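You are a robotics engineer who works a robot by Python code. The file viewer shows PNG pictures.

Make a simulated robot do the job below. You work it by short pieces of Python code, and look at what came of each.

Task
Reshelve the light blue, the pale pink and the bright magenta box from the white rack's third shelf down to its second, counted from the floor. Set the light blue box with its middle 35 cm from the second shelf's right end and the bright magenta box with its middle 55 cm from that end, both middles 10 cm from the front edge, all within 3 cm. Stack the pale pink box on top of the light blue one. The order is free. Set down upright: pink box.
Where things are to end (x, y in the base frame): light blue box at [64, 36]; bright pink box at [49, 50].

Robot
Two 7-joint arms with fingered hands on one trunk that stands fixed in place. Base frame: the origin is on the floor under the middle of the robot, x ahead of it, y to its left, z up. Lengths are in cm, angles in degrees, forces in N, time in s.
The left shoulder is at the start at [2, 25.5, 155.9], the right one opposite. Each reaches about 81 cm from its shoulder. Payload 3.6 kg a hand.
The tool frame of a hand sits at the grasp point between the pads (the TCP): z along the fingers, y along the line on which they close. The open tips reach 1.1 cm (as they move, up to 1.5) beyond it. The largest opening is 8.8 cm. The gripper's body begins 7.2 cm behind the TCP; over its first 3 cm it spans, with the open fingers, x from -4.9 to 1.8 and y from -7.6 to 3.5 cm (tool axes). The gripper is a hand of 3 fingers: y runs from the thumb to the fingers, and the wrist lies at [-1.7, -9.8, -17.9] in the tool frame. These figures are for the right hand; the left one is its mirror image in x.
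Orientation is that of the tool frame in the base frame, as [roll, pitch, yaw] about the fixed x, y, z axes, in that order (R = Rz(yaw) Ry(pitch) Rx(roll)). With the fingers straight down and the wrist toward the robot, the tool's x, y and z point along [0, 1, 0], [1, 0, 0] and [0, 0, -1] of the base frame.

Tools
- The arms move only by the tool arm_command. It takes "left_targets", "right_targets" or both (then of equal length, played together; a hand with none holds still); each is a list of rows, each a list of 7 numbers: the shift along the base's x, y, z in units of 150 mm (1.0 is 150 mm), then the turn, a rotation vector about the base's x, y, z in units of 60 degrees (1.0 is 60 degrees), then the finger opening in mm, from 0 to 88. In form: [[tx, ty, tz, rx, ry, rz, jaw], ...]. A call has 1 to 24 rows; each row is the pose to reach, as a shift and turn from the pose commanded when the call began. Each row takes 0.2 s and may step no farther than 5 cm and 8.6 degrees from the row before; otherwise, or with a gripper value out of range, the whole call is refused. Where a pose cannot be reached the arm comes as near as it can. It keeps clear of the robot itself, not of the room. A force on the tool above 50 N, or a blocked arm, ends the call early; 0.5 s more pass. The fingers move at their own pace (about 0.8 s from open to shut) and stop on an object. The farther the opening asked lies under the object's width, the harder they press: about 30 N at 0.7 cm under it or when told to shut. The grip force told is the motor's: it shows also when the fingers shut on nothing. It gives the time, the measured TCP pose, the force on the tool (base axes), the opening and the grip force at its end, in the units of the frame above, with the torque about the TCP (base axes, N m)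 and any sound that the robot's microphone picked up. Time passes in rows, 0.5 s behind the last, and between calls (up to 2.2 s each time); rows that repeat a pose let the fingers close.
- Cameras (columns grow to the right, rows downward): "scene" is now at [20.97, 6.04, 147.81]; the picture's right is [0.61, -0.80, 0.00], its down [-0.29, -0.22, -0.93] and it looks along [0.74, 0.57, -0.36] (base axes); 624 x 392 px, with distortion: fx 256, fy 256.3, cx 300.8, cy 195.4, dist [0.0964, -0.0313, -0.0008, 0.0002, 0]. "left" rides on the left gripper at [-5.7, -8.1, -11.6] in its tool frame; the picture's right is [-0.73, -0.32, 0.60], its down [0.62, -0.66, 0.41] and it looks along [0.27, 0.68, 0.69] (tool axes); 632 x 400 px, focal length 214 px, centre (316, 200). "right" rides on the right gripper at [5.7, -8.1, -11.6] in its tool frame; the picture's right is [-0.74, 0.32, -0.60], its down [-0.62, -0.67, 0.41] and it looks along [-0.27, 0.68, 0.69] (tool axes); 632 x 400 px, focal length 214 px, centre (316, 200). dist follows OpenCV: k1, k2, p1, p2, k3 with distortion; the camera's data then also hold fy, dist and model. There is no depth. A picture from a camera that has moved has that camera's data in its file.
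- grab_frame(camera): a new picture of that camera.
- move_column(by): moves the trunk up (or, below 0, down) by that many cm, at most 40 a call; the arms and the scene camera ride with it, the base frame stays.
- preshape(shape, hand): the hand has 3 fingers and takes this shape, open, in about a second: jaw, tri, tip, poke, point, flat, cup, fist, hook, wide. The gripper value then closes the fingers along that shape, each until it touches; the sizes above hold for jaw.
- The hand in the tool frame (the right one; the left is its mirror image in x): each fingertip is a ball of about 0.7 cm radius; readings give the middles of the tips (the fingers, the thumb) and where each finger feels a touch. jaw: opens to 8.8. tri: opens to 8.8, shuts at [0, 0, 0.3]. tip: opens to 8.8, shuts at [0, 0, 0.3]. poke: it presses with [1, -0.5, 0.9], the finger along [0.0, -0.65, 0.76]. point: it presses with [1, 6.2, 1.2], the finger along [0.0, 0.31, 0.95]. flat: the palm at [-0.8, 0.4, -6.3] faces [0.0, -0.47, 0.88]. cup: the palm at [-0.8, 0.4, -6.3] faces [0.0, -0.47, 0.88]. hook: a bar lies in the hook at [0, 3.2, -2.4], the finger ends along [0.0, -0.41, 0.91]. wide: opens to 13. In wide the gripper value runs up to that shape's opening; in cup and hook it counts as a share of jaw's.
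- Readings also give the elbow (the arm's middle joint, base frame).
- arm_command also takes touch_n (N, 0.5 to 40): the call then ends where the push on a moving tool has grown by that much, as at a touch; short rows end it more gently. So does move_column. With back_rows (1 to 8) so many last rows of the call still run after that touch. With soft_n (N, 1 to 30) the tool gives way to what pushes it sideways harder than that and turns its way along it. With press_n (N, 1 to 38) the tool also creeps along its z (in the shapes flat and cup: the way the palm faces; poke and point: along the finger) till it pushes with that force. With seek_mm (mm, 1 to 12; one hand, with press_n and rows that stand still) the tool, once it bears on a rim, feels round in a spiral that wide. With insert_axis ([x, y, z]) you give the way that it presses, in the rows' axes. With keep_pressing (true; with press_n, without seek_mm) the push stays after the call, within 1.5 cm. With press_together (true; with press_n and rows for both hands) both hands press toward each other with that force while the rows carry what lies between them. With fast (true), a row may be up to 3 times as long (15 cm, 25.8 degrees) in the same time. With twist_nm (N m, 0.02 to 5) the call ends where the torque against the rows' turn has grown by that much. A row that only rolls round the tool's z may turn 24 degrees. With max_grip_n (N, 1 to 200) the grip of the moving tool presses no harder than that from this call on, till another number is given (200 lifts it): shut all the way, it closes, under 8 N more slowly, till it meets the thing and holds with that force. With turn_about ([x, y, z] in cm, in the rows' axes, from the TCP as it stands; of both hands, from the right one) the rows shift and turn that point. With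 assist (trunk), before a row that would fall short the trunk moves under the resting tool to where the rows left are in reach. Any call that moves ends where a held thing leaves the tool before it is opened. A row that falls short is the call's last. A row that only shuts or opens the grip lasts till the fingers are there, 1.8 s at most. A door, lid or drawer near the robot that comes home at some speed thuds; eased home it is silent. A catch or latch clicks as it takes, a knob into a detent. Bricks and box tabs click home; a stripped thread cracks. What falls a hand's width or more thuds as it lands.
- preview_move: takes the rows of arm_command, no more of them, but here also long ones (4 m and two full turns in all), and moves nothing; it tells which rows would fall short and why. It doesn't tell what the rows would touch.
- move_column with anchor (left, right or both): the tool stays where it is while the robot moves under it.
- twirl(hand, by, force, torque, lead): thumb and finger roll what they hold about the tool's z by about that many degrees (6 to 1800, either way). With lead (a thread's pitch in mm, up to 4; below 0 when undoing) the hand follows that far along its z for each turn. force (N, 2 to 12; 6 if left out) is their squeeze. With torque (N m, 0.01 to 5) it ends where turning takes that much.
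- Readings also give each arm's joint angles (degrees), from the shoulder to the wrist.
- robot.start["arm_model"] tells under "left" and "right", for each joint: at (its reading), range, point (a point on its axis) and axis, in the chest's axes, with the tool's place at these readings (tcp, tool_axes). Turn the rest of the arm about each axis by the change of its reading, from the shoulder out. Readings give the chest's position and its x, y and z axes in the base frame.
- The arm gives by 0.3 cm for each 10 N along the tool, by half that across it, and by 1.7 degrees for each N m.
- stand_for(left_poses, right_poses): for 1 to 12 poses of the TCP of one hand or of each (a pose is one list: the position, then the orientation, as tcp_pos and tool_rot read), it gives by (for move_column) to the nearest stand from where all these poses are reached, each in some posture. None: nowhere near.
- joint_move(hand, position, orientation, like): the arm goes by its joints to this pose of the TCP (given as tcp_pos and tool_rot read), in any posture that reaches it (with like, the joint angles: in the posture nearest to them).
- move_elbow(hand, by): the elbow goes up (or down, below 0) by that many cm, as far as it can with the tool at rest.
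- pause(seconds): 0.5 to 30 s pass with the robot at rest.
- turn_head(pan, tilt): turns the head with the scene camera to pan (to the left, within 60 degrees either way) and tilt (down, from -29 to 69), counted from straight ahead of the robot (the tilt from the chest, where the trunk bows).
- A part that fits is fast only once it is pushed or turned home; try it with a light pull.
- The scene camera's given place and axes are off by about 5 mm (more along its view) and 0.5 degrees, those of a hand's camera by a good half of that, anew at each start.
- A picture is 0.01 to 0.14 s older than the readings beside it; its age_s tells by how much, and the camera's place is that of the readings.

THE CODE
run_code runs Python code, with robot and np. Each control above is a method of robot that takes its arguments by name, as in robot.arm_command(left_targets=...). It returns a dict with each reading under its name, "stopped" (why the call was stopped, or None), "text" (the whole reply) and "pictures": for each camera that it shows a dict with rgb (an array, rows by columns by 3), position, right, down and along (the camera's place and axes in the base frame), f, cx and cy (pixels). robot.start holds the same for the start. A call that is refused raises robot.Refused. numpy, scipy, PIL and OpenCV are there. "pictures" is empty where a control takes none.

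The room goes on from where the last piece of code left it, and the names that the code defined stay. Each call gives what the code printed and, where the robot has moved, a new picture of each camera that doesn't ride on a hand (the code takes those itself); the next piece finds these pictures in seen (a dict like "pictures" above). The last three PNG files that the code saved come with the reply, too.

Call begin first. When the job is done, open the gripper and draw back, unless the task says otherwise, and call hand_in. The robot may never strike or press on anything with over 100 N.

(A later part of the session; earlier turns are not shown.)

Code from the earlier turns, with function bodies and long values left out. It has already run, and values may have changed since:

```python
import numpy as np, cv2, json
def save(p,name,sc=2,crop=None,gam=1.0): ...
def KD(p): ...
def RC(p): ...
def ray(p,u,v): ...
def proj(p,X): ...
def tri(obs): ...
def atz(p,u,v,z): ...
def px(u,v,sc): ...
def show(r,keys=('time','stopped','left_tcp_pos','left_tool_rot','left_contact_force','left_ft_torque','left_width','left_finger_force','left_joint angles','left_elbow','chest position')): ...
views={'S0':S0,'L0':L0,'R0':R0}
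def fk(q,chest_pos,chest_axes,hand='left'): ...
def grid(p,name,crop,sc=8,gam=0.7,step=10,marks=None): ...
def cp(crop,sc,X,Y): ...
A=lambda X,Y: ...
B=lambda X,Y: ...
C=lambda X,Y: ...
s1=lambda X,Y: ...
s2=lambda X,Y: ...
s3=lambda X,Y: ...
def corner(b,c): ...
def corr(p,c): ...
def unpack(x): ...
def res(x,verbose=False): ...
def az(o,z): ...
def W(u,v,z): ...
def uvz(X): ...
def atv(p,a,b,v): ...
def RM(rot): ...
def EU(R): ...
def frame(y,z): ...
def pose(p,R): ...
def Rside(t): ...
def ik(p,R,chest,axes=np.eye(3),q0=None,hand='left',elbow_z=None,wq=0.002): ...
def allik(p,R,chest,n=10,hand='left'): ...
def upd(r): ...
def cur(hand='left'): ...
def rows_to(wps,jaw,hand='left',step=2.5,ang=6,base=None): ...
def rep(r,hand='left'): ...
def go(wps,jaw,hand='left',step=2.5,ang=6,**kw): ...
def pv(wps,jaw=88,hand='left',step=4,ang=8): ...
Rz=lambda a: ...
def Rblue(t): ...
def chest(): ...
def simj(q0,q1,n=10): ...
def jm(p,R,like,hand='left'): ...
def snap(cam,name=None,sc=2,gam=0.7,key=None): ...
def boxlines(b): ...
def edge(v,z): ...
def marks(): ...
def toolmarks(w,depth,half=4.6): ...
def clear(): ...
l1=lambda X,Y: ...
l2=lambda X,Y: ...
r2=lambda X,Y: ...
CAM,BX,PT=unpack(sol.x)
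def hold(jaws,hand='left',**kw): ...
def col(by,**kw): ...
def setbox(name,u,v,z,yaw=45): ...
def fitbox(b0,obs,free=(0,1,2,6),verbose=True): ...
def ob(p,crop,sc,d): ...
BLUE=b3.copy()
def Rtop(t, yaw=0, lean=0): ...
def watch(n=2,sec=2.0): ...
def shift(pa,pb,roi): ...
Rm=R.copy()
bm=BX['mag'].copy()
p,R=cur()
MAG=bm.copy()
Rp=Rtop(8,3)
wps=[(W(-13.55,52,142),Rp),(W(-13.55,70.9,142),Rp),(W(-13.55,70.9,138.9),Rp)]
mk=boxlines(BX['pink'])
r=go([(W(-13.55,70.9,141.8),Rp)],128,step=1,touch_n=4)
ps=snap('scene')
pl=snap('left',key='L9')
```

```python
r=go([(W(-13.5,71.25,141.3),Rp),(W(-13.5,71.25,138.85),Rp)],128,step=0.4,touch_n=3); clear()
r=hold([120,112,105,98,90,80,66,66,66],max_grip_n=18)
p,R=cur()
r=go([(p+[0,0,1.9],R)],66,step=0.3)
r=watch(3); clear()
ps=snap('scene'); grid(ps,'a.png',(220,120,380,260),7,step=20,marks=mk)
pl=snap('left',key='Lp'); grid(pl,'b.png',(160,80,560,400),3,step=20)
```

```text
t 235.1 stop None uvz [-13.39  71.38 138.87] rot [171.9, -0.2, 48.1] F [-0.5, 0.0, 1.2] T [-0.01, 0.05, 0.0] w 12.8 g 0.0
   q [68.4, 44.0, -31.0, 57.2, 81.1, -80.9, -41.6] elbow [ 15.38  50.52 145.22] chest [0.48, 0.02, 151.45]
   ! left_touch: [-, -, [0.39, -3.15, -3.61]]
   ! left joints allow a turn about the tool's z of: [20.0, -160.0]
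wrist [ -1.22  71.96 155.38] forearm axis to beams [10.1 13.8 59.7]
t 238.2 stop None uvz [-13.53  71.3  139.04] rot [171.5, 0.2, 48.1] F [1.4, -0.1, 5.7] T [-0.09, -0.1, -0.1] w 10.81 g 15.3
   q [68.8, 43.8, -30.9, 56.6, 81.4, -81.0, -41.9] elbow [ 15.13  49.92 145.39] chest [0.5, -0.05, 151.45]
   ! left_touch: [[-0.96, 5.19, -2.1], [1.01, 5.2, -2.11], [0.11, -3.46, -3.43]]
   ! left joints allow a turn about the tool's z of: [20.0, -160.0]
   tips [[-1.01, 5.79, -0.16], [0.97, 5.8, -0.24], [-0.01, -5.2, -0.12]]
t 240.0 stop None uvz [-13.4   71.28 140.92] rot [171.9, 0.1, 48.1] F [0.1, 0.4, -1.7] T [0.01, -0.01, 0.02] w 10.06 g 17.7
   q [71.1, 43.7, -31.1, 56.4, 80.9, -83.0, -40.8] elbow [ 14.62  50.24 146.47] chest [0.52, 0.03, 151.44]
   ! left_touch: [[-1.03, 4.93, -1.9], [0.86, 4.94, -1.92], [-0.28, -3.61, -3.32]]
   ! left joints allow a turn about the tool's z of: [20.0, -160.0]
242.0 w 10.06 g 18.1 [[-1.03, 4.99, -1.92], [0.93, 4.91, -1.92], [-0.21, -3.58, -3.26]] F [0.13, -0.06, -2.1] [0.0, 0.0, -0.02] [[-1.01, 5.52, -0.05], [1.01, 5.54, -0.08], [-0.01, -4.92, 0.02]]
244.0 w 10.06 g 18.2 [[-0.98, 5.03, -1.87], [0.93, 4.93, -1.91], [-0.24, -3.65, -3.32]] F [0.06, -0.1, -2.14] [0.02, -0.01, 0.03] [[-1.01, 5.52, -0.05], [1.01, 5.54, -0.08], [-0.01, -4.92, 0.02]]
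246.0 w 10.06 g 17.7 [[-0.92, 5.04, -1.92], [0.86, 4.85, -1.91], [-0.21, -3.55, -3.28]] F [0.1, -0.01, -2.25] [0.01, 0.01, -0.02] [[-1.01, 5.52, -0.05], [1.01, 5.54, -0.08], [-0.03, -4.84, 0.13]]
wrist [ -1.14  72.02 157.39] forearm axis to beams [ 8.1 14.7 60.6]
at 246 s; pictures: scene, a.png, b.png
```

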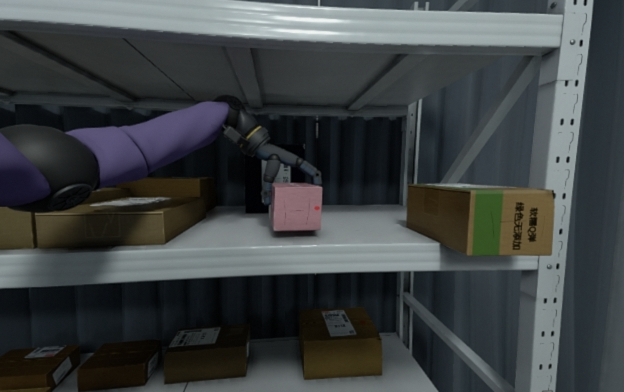

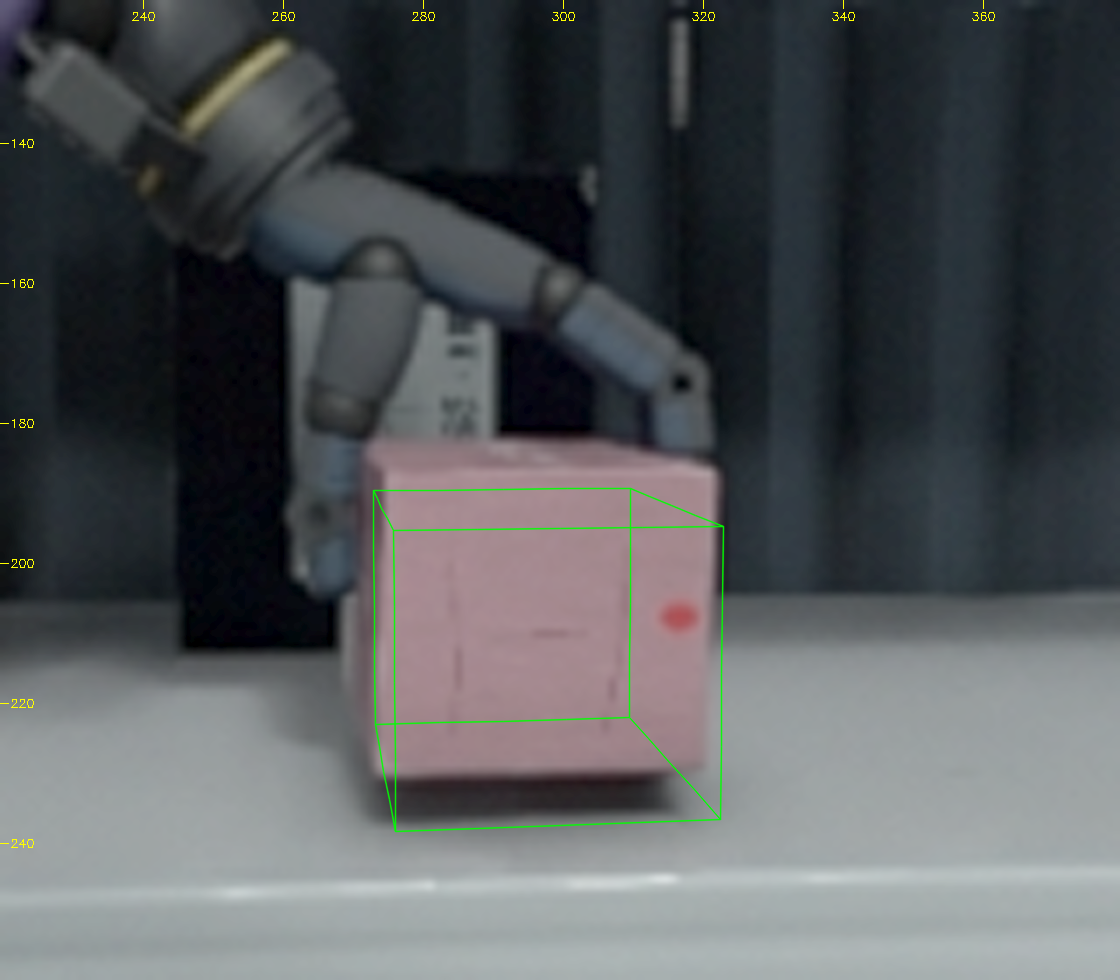

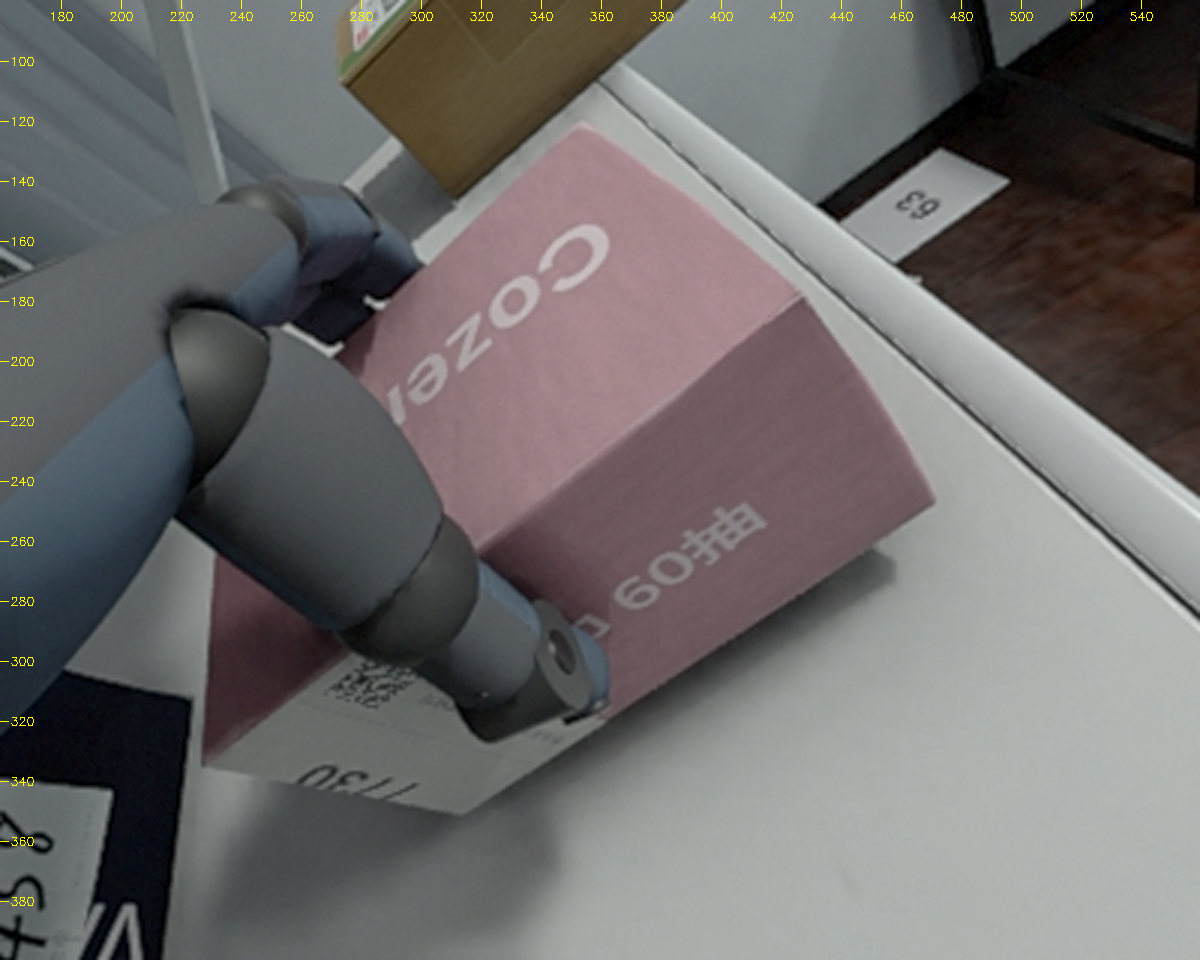

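```python
Rq=Rtop(8,0)
r=go([(W(-13,56,141),Rp),(W(-9,48,139),Rq)],66,step=1.2); clear()
assert not r['stopped']
r=col(-15.5)
assert not r['stopped']
r=col(-15.5)
assert not r['stopped']
print(shift(views['Lp'],snap('left'),(300,150,370,220)))
Rf=Rz(90)@Rq
wps=[(W(-15,54,103),Rq),(W(-19.45,70.1,100),Rq),(W(-19.65,70.0,100),Rf),(W(-19.65,70.0,98),Rf)]
pv(wps,jaw=66,step=4.5,ang=8.4)
```

```text
t 250.8 stop None uvz [ -9.16  47.91 138.89] rot [172.2, 0.4, 45.1] F [-1.4, 0.7, -2.3] T [0.02, 0.03, -0.01] w 10.06 g 17.6
   q [39.1, 67.5, -22.2, 124.6, 85.7, -70.3, 0.5] elbow [ 29.53  46.74 143.21] chest [0.42, -0.08, 151.66]
   ! left_touch: [[-0.91, 5.04, -1.9], [0.9, 4.86, -1.97], [-0.22, -3.64, -3.32]]
   ! left joints allow a turn about the tool's z of: [180.0, -150.0]
wrist [  2.92  49.43 155.42] forearm axis to beams [14.5 15.9 58.6]
t 253.4 stop None uvz [ -9.08  48.03 123.59] rot [172.1, 0.4, 45.1] F [-0.1, 0.6, -2.2] T [0.0, -0.02, 0.02] w 10.06 g 18.6
   q [38.2, 68.8, -20.3, 126.3, 86.2, -69.6, 1.1] elbow [ 29.44  47.26 128.31] chest [1.08, -0.02, 136.41]
   ! left_touch: [[-0.97, 5.0, -1.78], [0.92, 4.87, -1.9], [-0.23, -3.58, -3.34]]
   axes [0.9997, 0.0, -0.0242] right [37.82, -25.01, 143.22]
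wrist [  3.12  49.38 140.2 ] forearm axis to beams [27.4 11.4 44. ]
t 255.8 stop None uvz [ -9.11  47.91 108.02] rot [172.0, 0.3, 45.1] F [0.4, 0.7, -1.8] T [0.01, 0.0, 0.04] w 10.06 g 17.9
   q [36.0, 75.1, -15.4, 131.9, 88.9, -65.5, 3.1] elbow [ 30.48  48.09 114.31] chest [3.91, -0.03, 120.57]
   ! left_touch: [[-1.0, 4.95, -1.99], [0.9, 4.92, -1.92], [-0.26, -3.64, -3.23]]
   axes [0.9954, 0.0, -0.0962] right [37.83, -25.14, 127.84]
wrist [  3.05  49.4  124.48] forearm axis to beams [42.3 11.6 30.5]
[-0.03  0.06]
19 every row is in reach
left fingertips at the last pose, as now bent (base frame): [[68.0, 38.8, 98.6], [66.6, 40.2, 98.6], [60.1, 32.3, 97.1]]
at 256 s; pictures: scene
```

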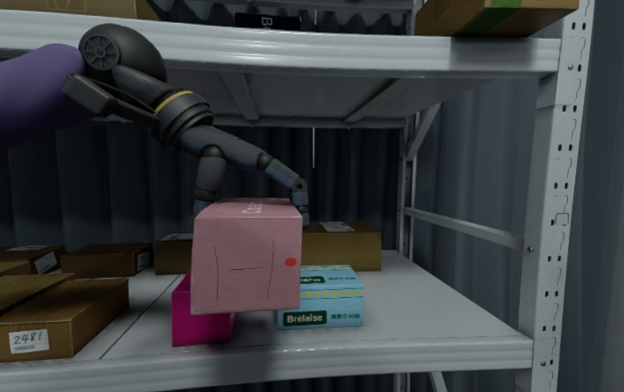

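```python
r=go([(W(-15,54,103),Rq),(W(-19.45,66,100.3),Rq)],66,step=1.1); clear()
assert not r['stopped']
r=go([(W(-19.5,70.0,100.1),Rz(20)@Rq),(W(-19.65,70.0,100.1),Rf)],66,step=0.8,ang=4.2); clear()
assert not r['stopped']
r=upd(robot.turn_head(pan=35,tilt=15))
ps=snap('scene',key='S10'); grid(ps,'a.png',(210,140,370,290),8,step=20,marks=boxlines(BLUE))
pl=snap('left',key='L10'); grid(pl,'b.png',(160,80,560,400),3,step=20,marks=boxlines(BLUE))
pr=snap('right',key='R10'); grid(pr,'c.png',(90,100,230,220),9,marks=boxlines(BLUE))
```

```text
t 260.5 stop None uvz [-19.52  65.96 100.29] rot [171.6, -0.1, 44.9] F [0.3, -0.9, -2.6] T [-0.01, -0.01, 0.0] w 9.97 g 17.6
   q [56.9, 45.7, -31.0, 79.0, 80.0, -71.1, -31.5] elbow [ 15.08  50.67 108.05] chest [3.99, 0.02, 120.57]
   ! left_touch: [[-0.94, 4.97, -1.92], [0.88, 5.03, -1.88], [-0.2, -3.62, -3.36]]
   ! left joints allow a turn about the tool's z of: [60.0, -190.0]
wrist [ -7.05  67.26 116.76] forearm axis to beams [48.7 12.7 23.7]
t 265.6 stop None uvz [-19.58  70.08 100.01] rot [171.9, -0.2, 135.3] F [0.2, -1.0, -1.7] T [-0.01, -0.02, 0.01] w 8.81 g 18.3
   q [60.1, 32.6, -38.9, 86.2, 11.1, -98.7, 64.6] elbow [  8.13  49.6  106.41] chest [4.17, 0.03, 120.38]
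   ! left_touch: [[-1.0, 5.05, -1.85], [0.93, 4.88, -1.92], [-0.16, -3.47, -3.34]]
   ! left joints allow a turn about the tool's z of: [130.0, -40.0]
wrist [-18.    57.68 116.47] forearm axis to beams [49.1 13.2 22.5]
at 267 s; pictures: scene, a.png, b.png, c.png
```

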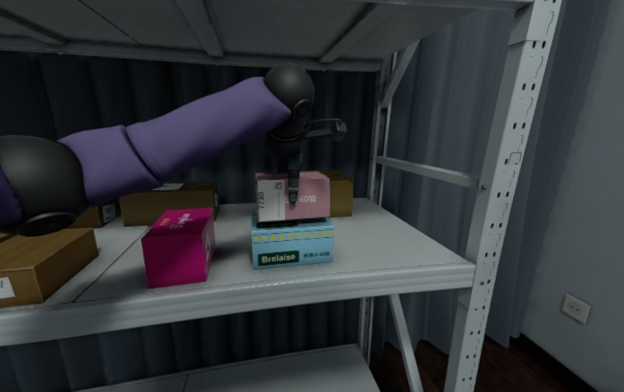

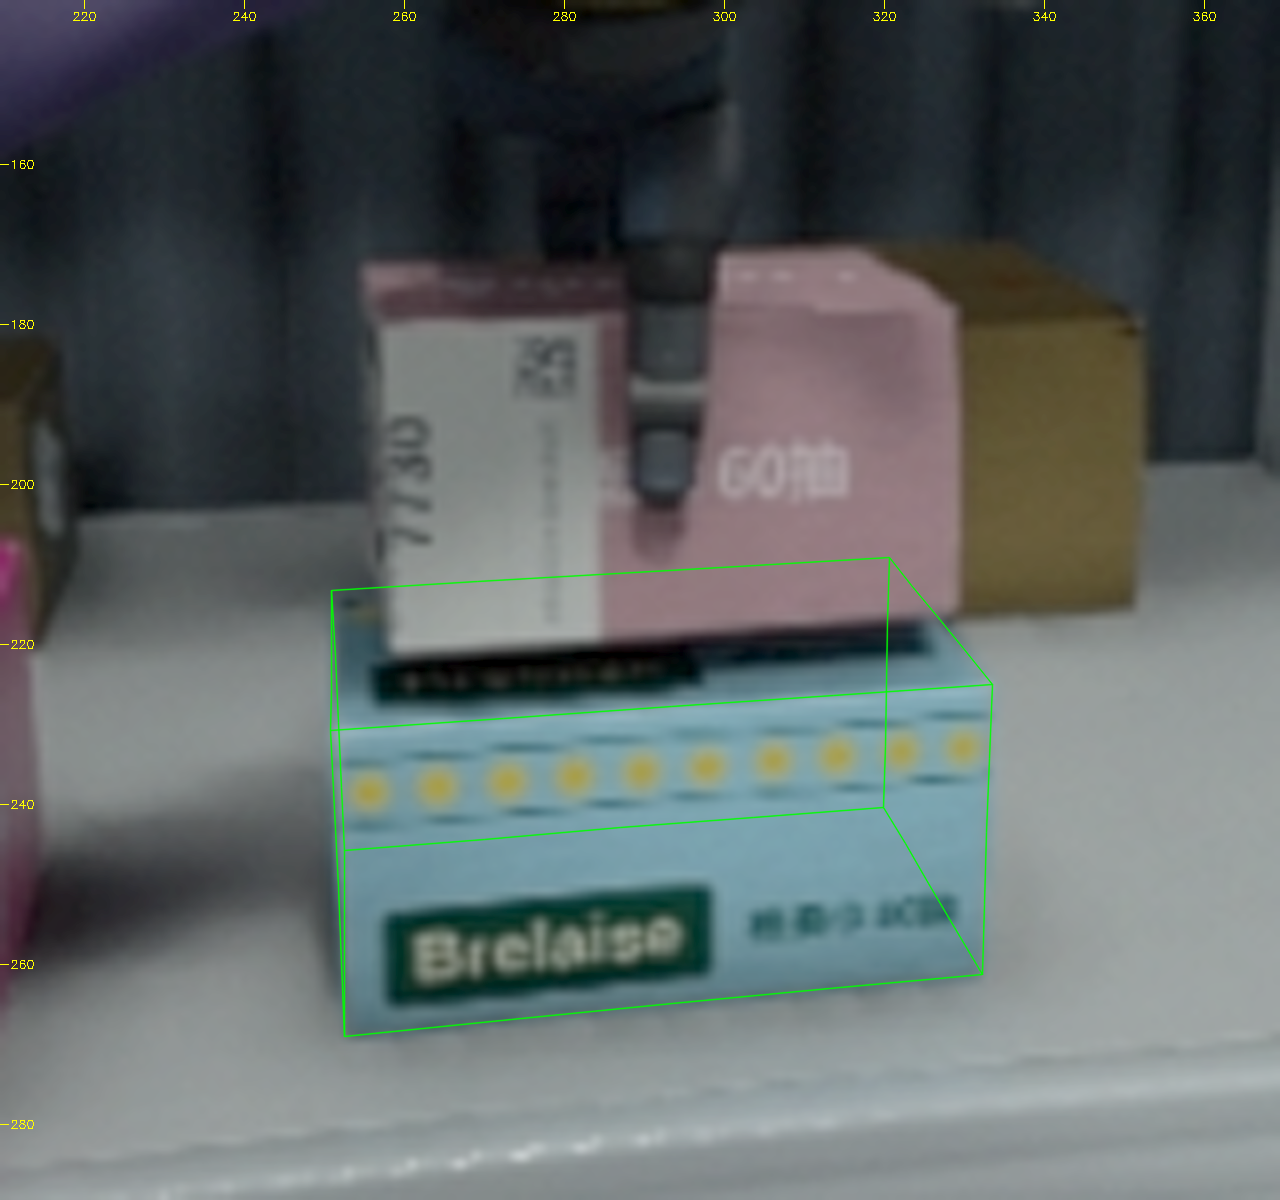

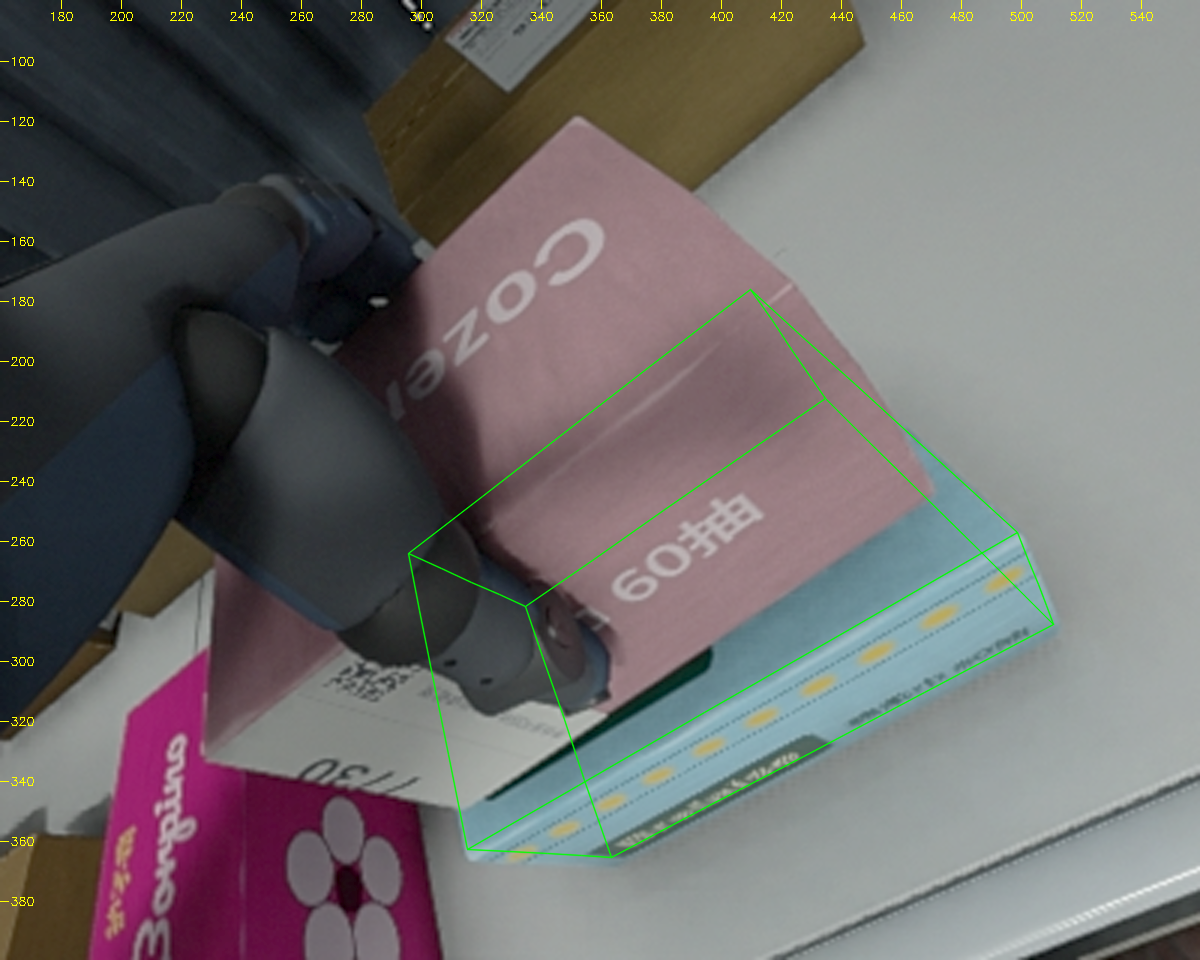

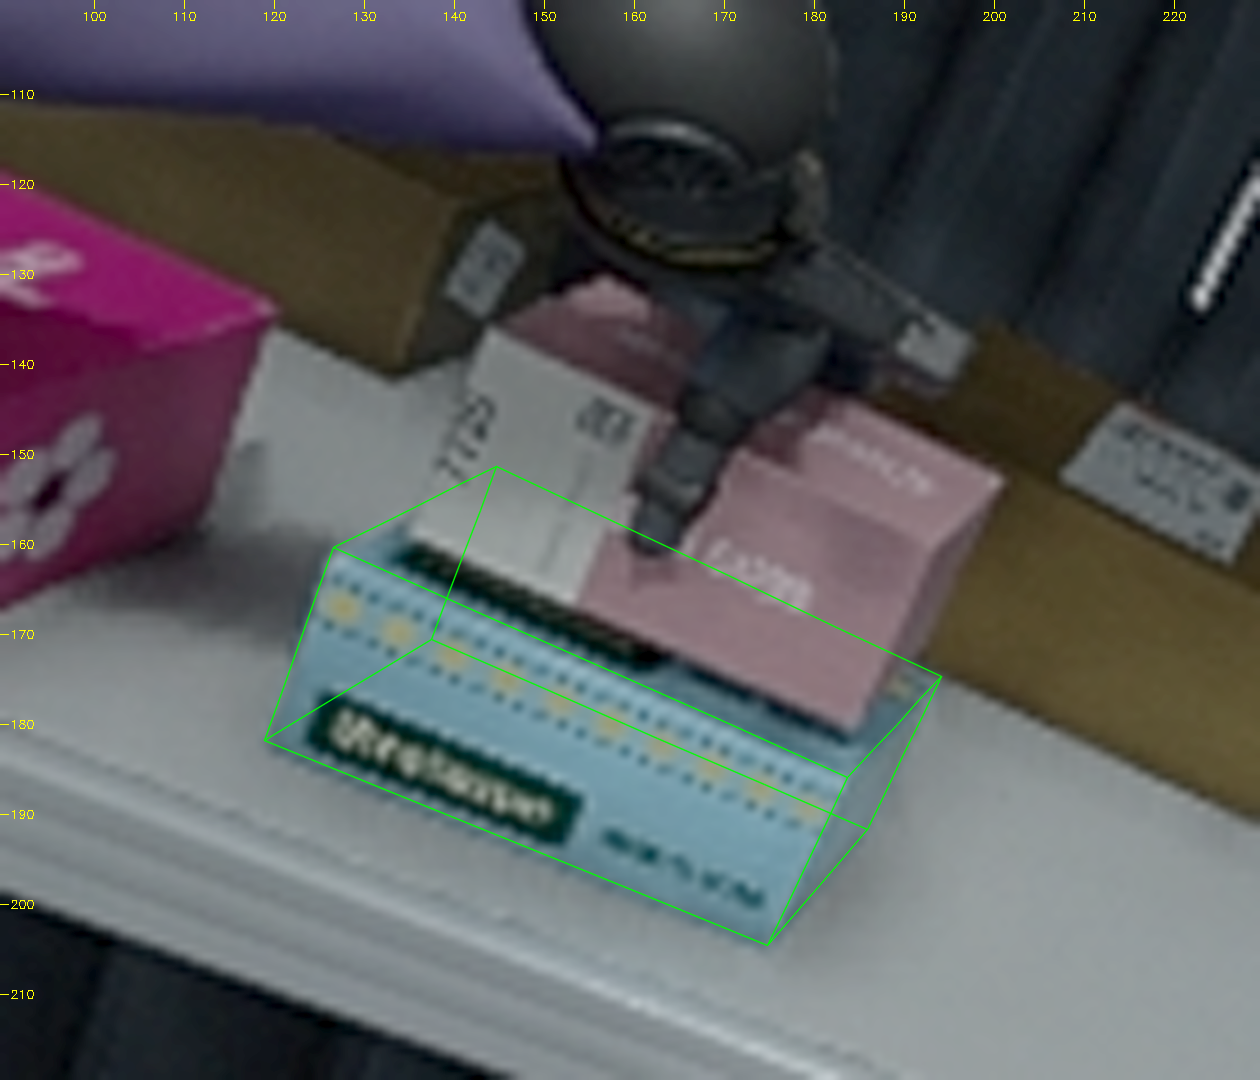

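```python
r=go([(W(-19.6,69.9,97.6),Rf)],66,step=0.2,touch_n=3.5)
r=watch(1,1.0)
ps=snap('scene'); grid(ps,'a.png',(210,140,370,290),7,step=20)
```

```text
t 269.0 stop stopped in row 9 (left hand): the force on the tool changed by as much as was asked; the commanded pose now lies on the row's line, as far along as the tool got uvz [-19.64  70.04  98.82] rot [171.9, -0.2, 135.2] F [0.0, -0.7, 0.3] T [0.02, -0.08, -0.01] w 8.79 g 18.7
   q [58.9, 32.4, -38.9, 85.7, 10.6, -97.3, 65.1] elbow [  8.57  48.96 105.96] chest [4.14, 0.02, 120.38]
   ! left_touch: [[-0.97, 5.11, -1.88], [0.93, 4.97, -1.9], [-0.21, -3.47, -3.25]]
   ! left joints allow a turn about the tool's z of: [130.0, -80.0]
   ! stopped in row 9 (left hand): the force on the tool changed by as much as was asked; the commanded pose now lies on the row's line, as far along as the tool got
270.0 w 8.79 g 18.1 [[-0.93, 5.17, -1.87], [0.8, 4.88, -1.97], [-0.22, -3.49, -3.29]] F [-0.43, 0.03, -0.56] [0.01, -0.08, 0.01] [[-0.98, 5.56, -0.09], [0.99, 5.58, -0.1], [0.01, -4.69, 0.25]]
at 270 s; pictures: scene, a.png
```

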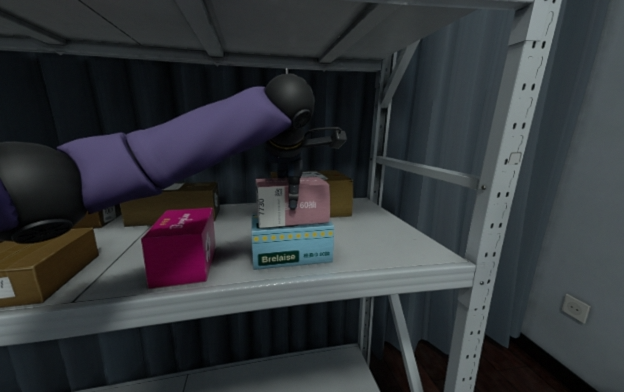

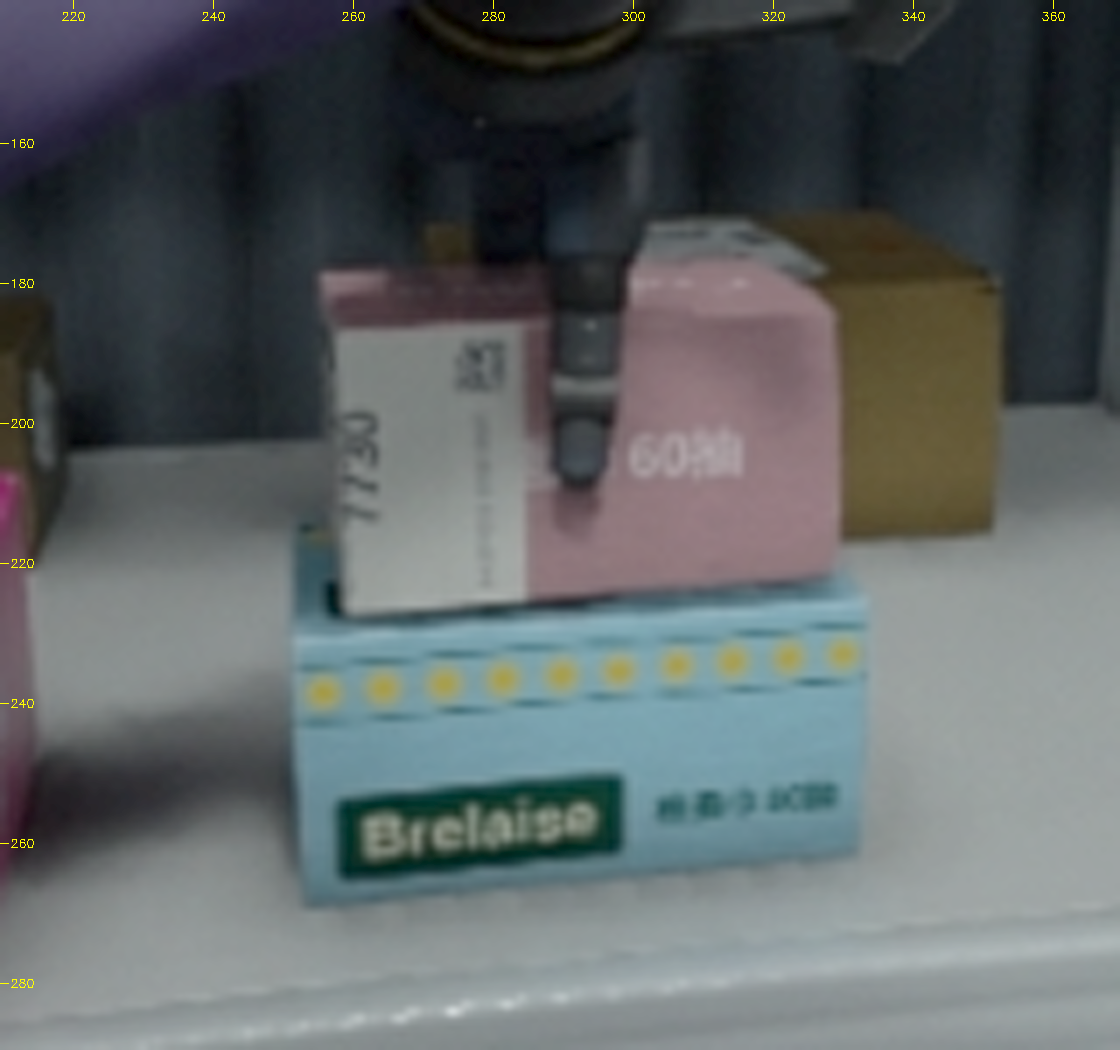

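```python
p,R=cur()
r=go([(p-[0,0,0.15],R)],66,step=0.1)
r=hold([92,100,108,116,122,128,128])
r=go([(W(-19.6,69.7,104),Rf)],128,step=0.7); clear()
pl=snap('left',key='L11')
wps=[(W(-19.6,58,104.5),Rf),(W(-19,47,104),Rz(-25)@Rf)]
pv(wps,jaw=128)
r=go(wps,128,step=1.5); clear()
r=upd(robot.turn_head(pan=38,tilt=24))
ps=snap('scene',key='S11'); pr=snap('right',key='R11')
PK=BX['pink'].copy(); X=W(-19.65,70.15,93.55); PK[0],PK[1],PK[2],PK[6]=X[0],X[1],135,93.55
mk=boxlines(BLUE)+boxlines(MAG)+boxlines(PK)
grid(ps,'a.png',(140,100,540,280),4,step=20,marks=mk+[edge(59.8,85.7),np.array([W(-54.1,v,85.7) for v in range(60,110,5)])])
grid(pl,'b.png',(160,80,560,400),3,step=20,marks=mk)
grid(pr,'c.png',(20,80,280,260),6,step=20,marks=mk)
```

```text
t 270.6 stop None uvz [-19.64  70.02  98.79] rot [171.9, -0.1, 135.2] F [-0.6, -0.4, 1.7] T [0.02, -0.14, -0.03] w 8.79 g 18.3
   q [58.8, 32.4, -38.9, 85.8, 10.5, -97.3, 65.2] elbow [  8.42  49.   105.5 ] chest [4.13, 0.01, 120.38]
   ! left_touch: [[-1.07, 5.11, -1.92], [0.9, 4.94, -1.9], [-0.11, -3.5, -3.34]]
   ! left joints allow a turn about the tool's z of: [130.0, -80.0]
t 274.2 stop None uvz [-19.66  70.04  98.56] rot [172.2, 0.2, 135.1] F [0.1, 0.6, -0.1] T [0.0, 0.01, -0.02] w 12.71 g 0.0
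   q [58.5, 32.6, -38.7, 86.0, 10.7, -97.0, 65.3] elbow [  8.39  49.37 105.73] chest [4.14, 0.02, 120.38]
   ! left joints allow a turn about the tool's z of: [130.0, -80.0]
   tips [[-0.99, 7.09, -0.97], [0.91, 7.11, -1.06], [-0.04, -7.09, -1.25]]
t 276.2 stop None uvz [-19.58  69.52 104.05] rot [172.0, -0.3, 135.0] F [0.6, 0.1, 0.1] T [-0.01, 0.0, 0.04] w 12.72 g 0.0
   q [63.9, 32.0, -37.3, 87.6, 12.0, -103.6, 61.6] elbow [  7.28  49.99 108.28] chest [4.15, 0.01, 120.38]
   ! left joints allow a turn about the tool's z of: [130.0, -80.0]
wrist [-18.    57.25 120.66] forearm axis to beams [44.9  9.2 23.7]
7 every row is in reach
left fingertips at the last pose, as now bent (base frame): [[53.6, 21.4, 106.0], [52.9, 23.3, 106.0], [40.0, 17.5, 104.2]]
t 280.0 stop None uvz [-18.88  47.18 104.04] rot [172.0, -0.1, 110.0] F [-0.6, 0.3, 0.6] T [0.02, -0.01, -0.01] w 12.72 g 0.0
   q [82.4, 44.9, -75.3, 132.1, 40.6, -108.2, 93.8] elbow [ 11.49  52.74 115.48] chest [3.97, -0.07, 120.48]
   ! left joints allow a turn about the tool's z of: [260.0, -70.0]
wrist [-12.2   36.42 120.56] forearm axis to beams [49.7 15.5 30.2]
at 281 s; pictures: scene, a.png, b.png, c.png
```

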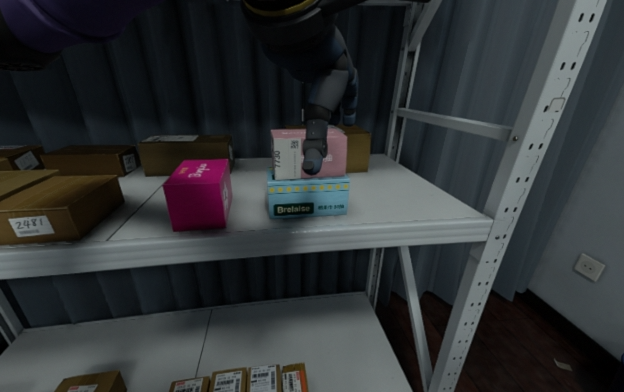

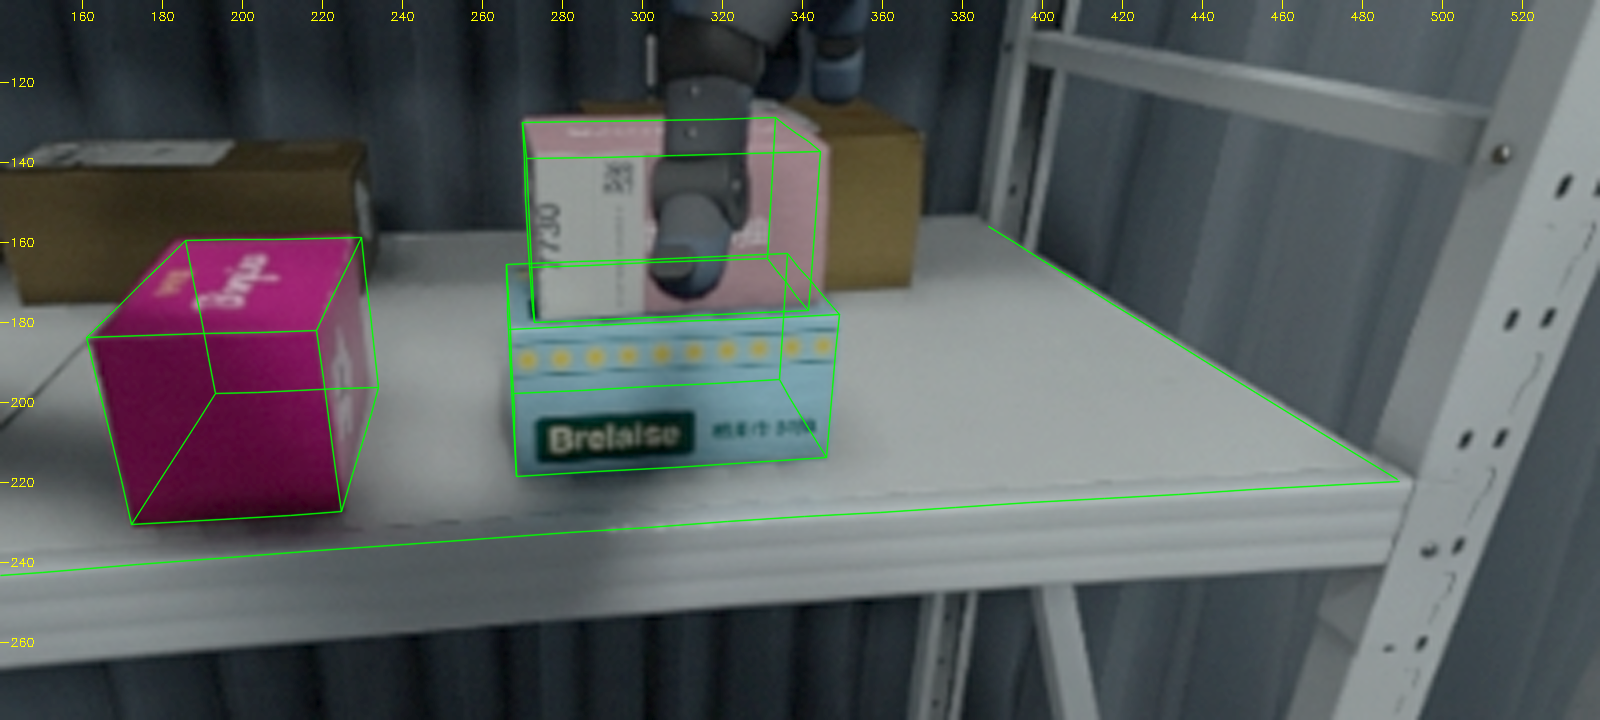

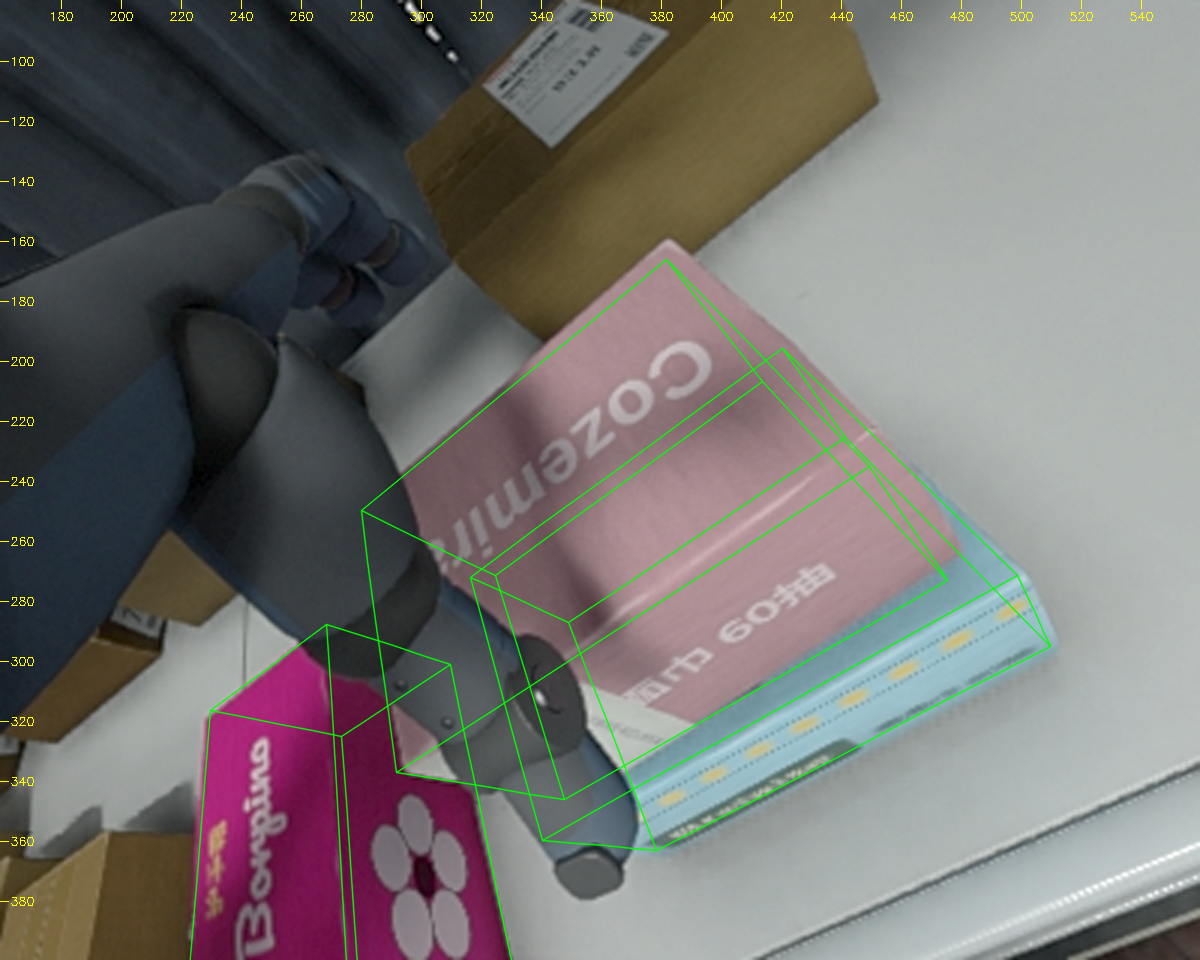

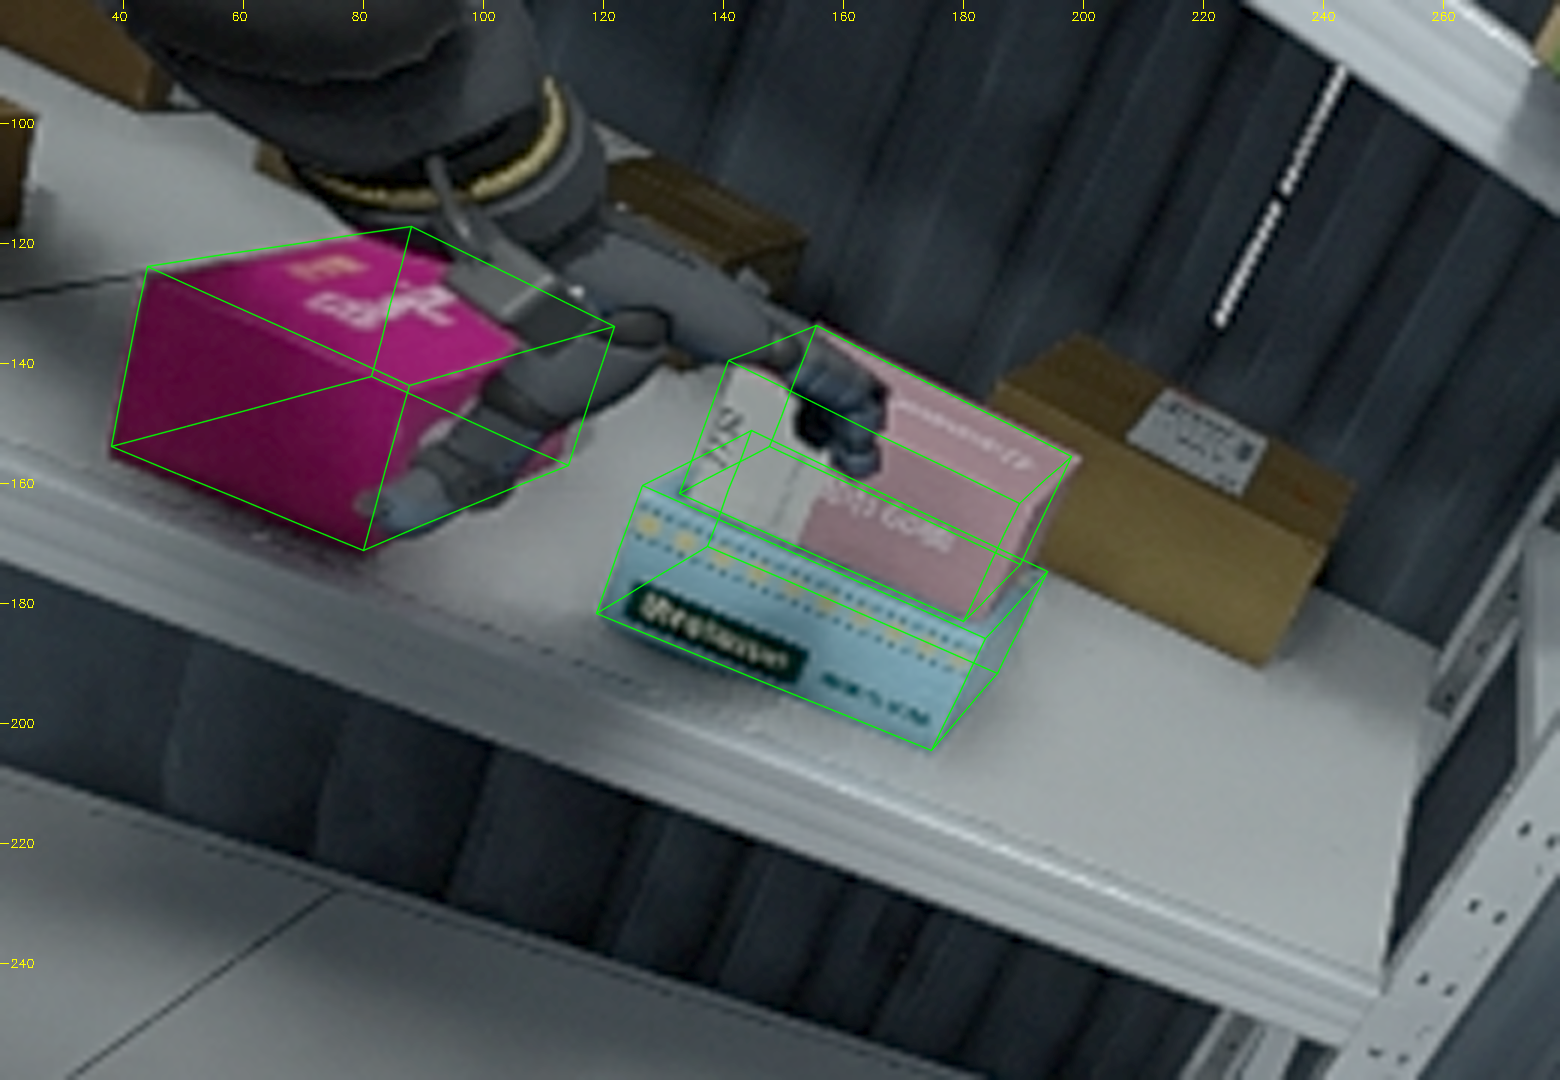

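```python
r=go([(W(-16,43,104),Rz(-45)@Rf)],128,step=1.5); clear()
r=col(17.5); r=col(17.9)
r=go([(W(-24,40,150),Rz(-55)@Rf)],128,step=1.5); clear()
r=upd(robot.turn_head(pan=37.3,tilt=21.2))
r=upd(robot.pause(seconds=2))
ps=snap('scene',key='Sf')
a=np.vstack([views['S0']['rgb'],views['Sf']['rgb']]); save(a,'a.png',2,gam=0.7)
print(views['S0']['position'],views['Sf']['position'])
for n,b in(('blue',BLUE),('magenta',MAG)):
    q=uvz([b[0],b[1],b[6]]); print(n,b[:2],'from right end',round(q[0]+54.1,1),'from front',round(q[1]-59.8,1))
```

```text
t 282.3 stop None uvz [-16.09  42.96 104.  ] rot [172.0, 0.3, 90.0] F [-0.3, 0.4, -0.5] T [0.0, -0.02, -0.01] w 12.72 g 0.3
   q [80.3, 54.1, -73.5, 144.3, 42.7, -95.6, 82.4] elbow [ 16.57  52.84 115.8 ] chest [3.95, -0.06, 120.49]
   ! left joints allow a turn about the tool's z of: [260.0, -80.0]
wrist [ -6.23  35.2  120.5 ] forearm axis to beams [49.8 15.3 30.4]
t 285.0 stop None uvz [-16.11  42.91 121.36] rot [172.0, 0.3, 90.0] F [0.6, -1.0, 0.5] T [0.0, -0.03, 0.01] w 12.72 g 0.1
   q [50.6, 42.8, -45.0, 138.2, 33.6, -105.0, 62.3] elbow [ 16.24  47.69 123.6 ] chest [1.02, -0.05, 137.85]
   axes [0.9998, 0.0, -0.0208] right [37.95, -25.15, 145.13]
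wrist [ -6.2   35.25 137.84] forearm axis to beams [37.  13.4 39.4]
t 287.8 stop None uvz [-16.09  42.9  139.34] rot [172.0, 0.3, 90.0] F [0.2, -0.2, -1.0] T [0.05, -0.02, 0.0] w 12.72 g 0.0
   q [41.2, 34.3, -34.3, 136.7, 27.0, -109.9, 51.2] elbow [ 14.48  44.52 137.18] chest [0.18, -0.14, 155.62]
   axes [1.0, 0.0, -0.003] right [37.85, -25.12, 163.0]
wrist [ -6.16  35.11 155.64] forearm axis to beams [26.5 15.7 53.2]
t 290.9 stop None uvz [-24.2   40.18 150.05] rot [172.0, 0.0, 80.0] F [-0.3, 0.3, 0.0] T [0.0, 0.01, -0.01] w 12.72 g 0.1
   q [77.2, 31.1, -53.0, 121.1, 50.6, -104.0, 59.4] elbow [  7.2   48.76 151.28] chest [0.2, -0.16, 155.59]
   ! left joints allow a turn about the tool's z of: [220.0, -140.0]
wrist [-12.98  34.07 166.47] forearm axis to beams [17.9 20.1 65.9]
[ 20.97   6.04 147.81] [ 21.07   5.74 147.72]
blue [63.53 35.67] from right end 34.4 from front 10.3
magenta [49.   49.99] from right end 54.8 from front 10.2
at 294 s; pictures: scene, a.png
```

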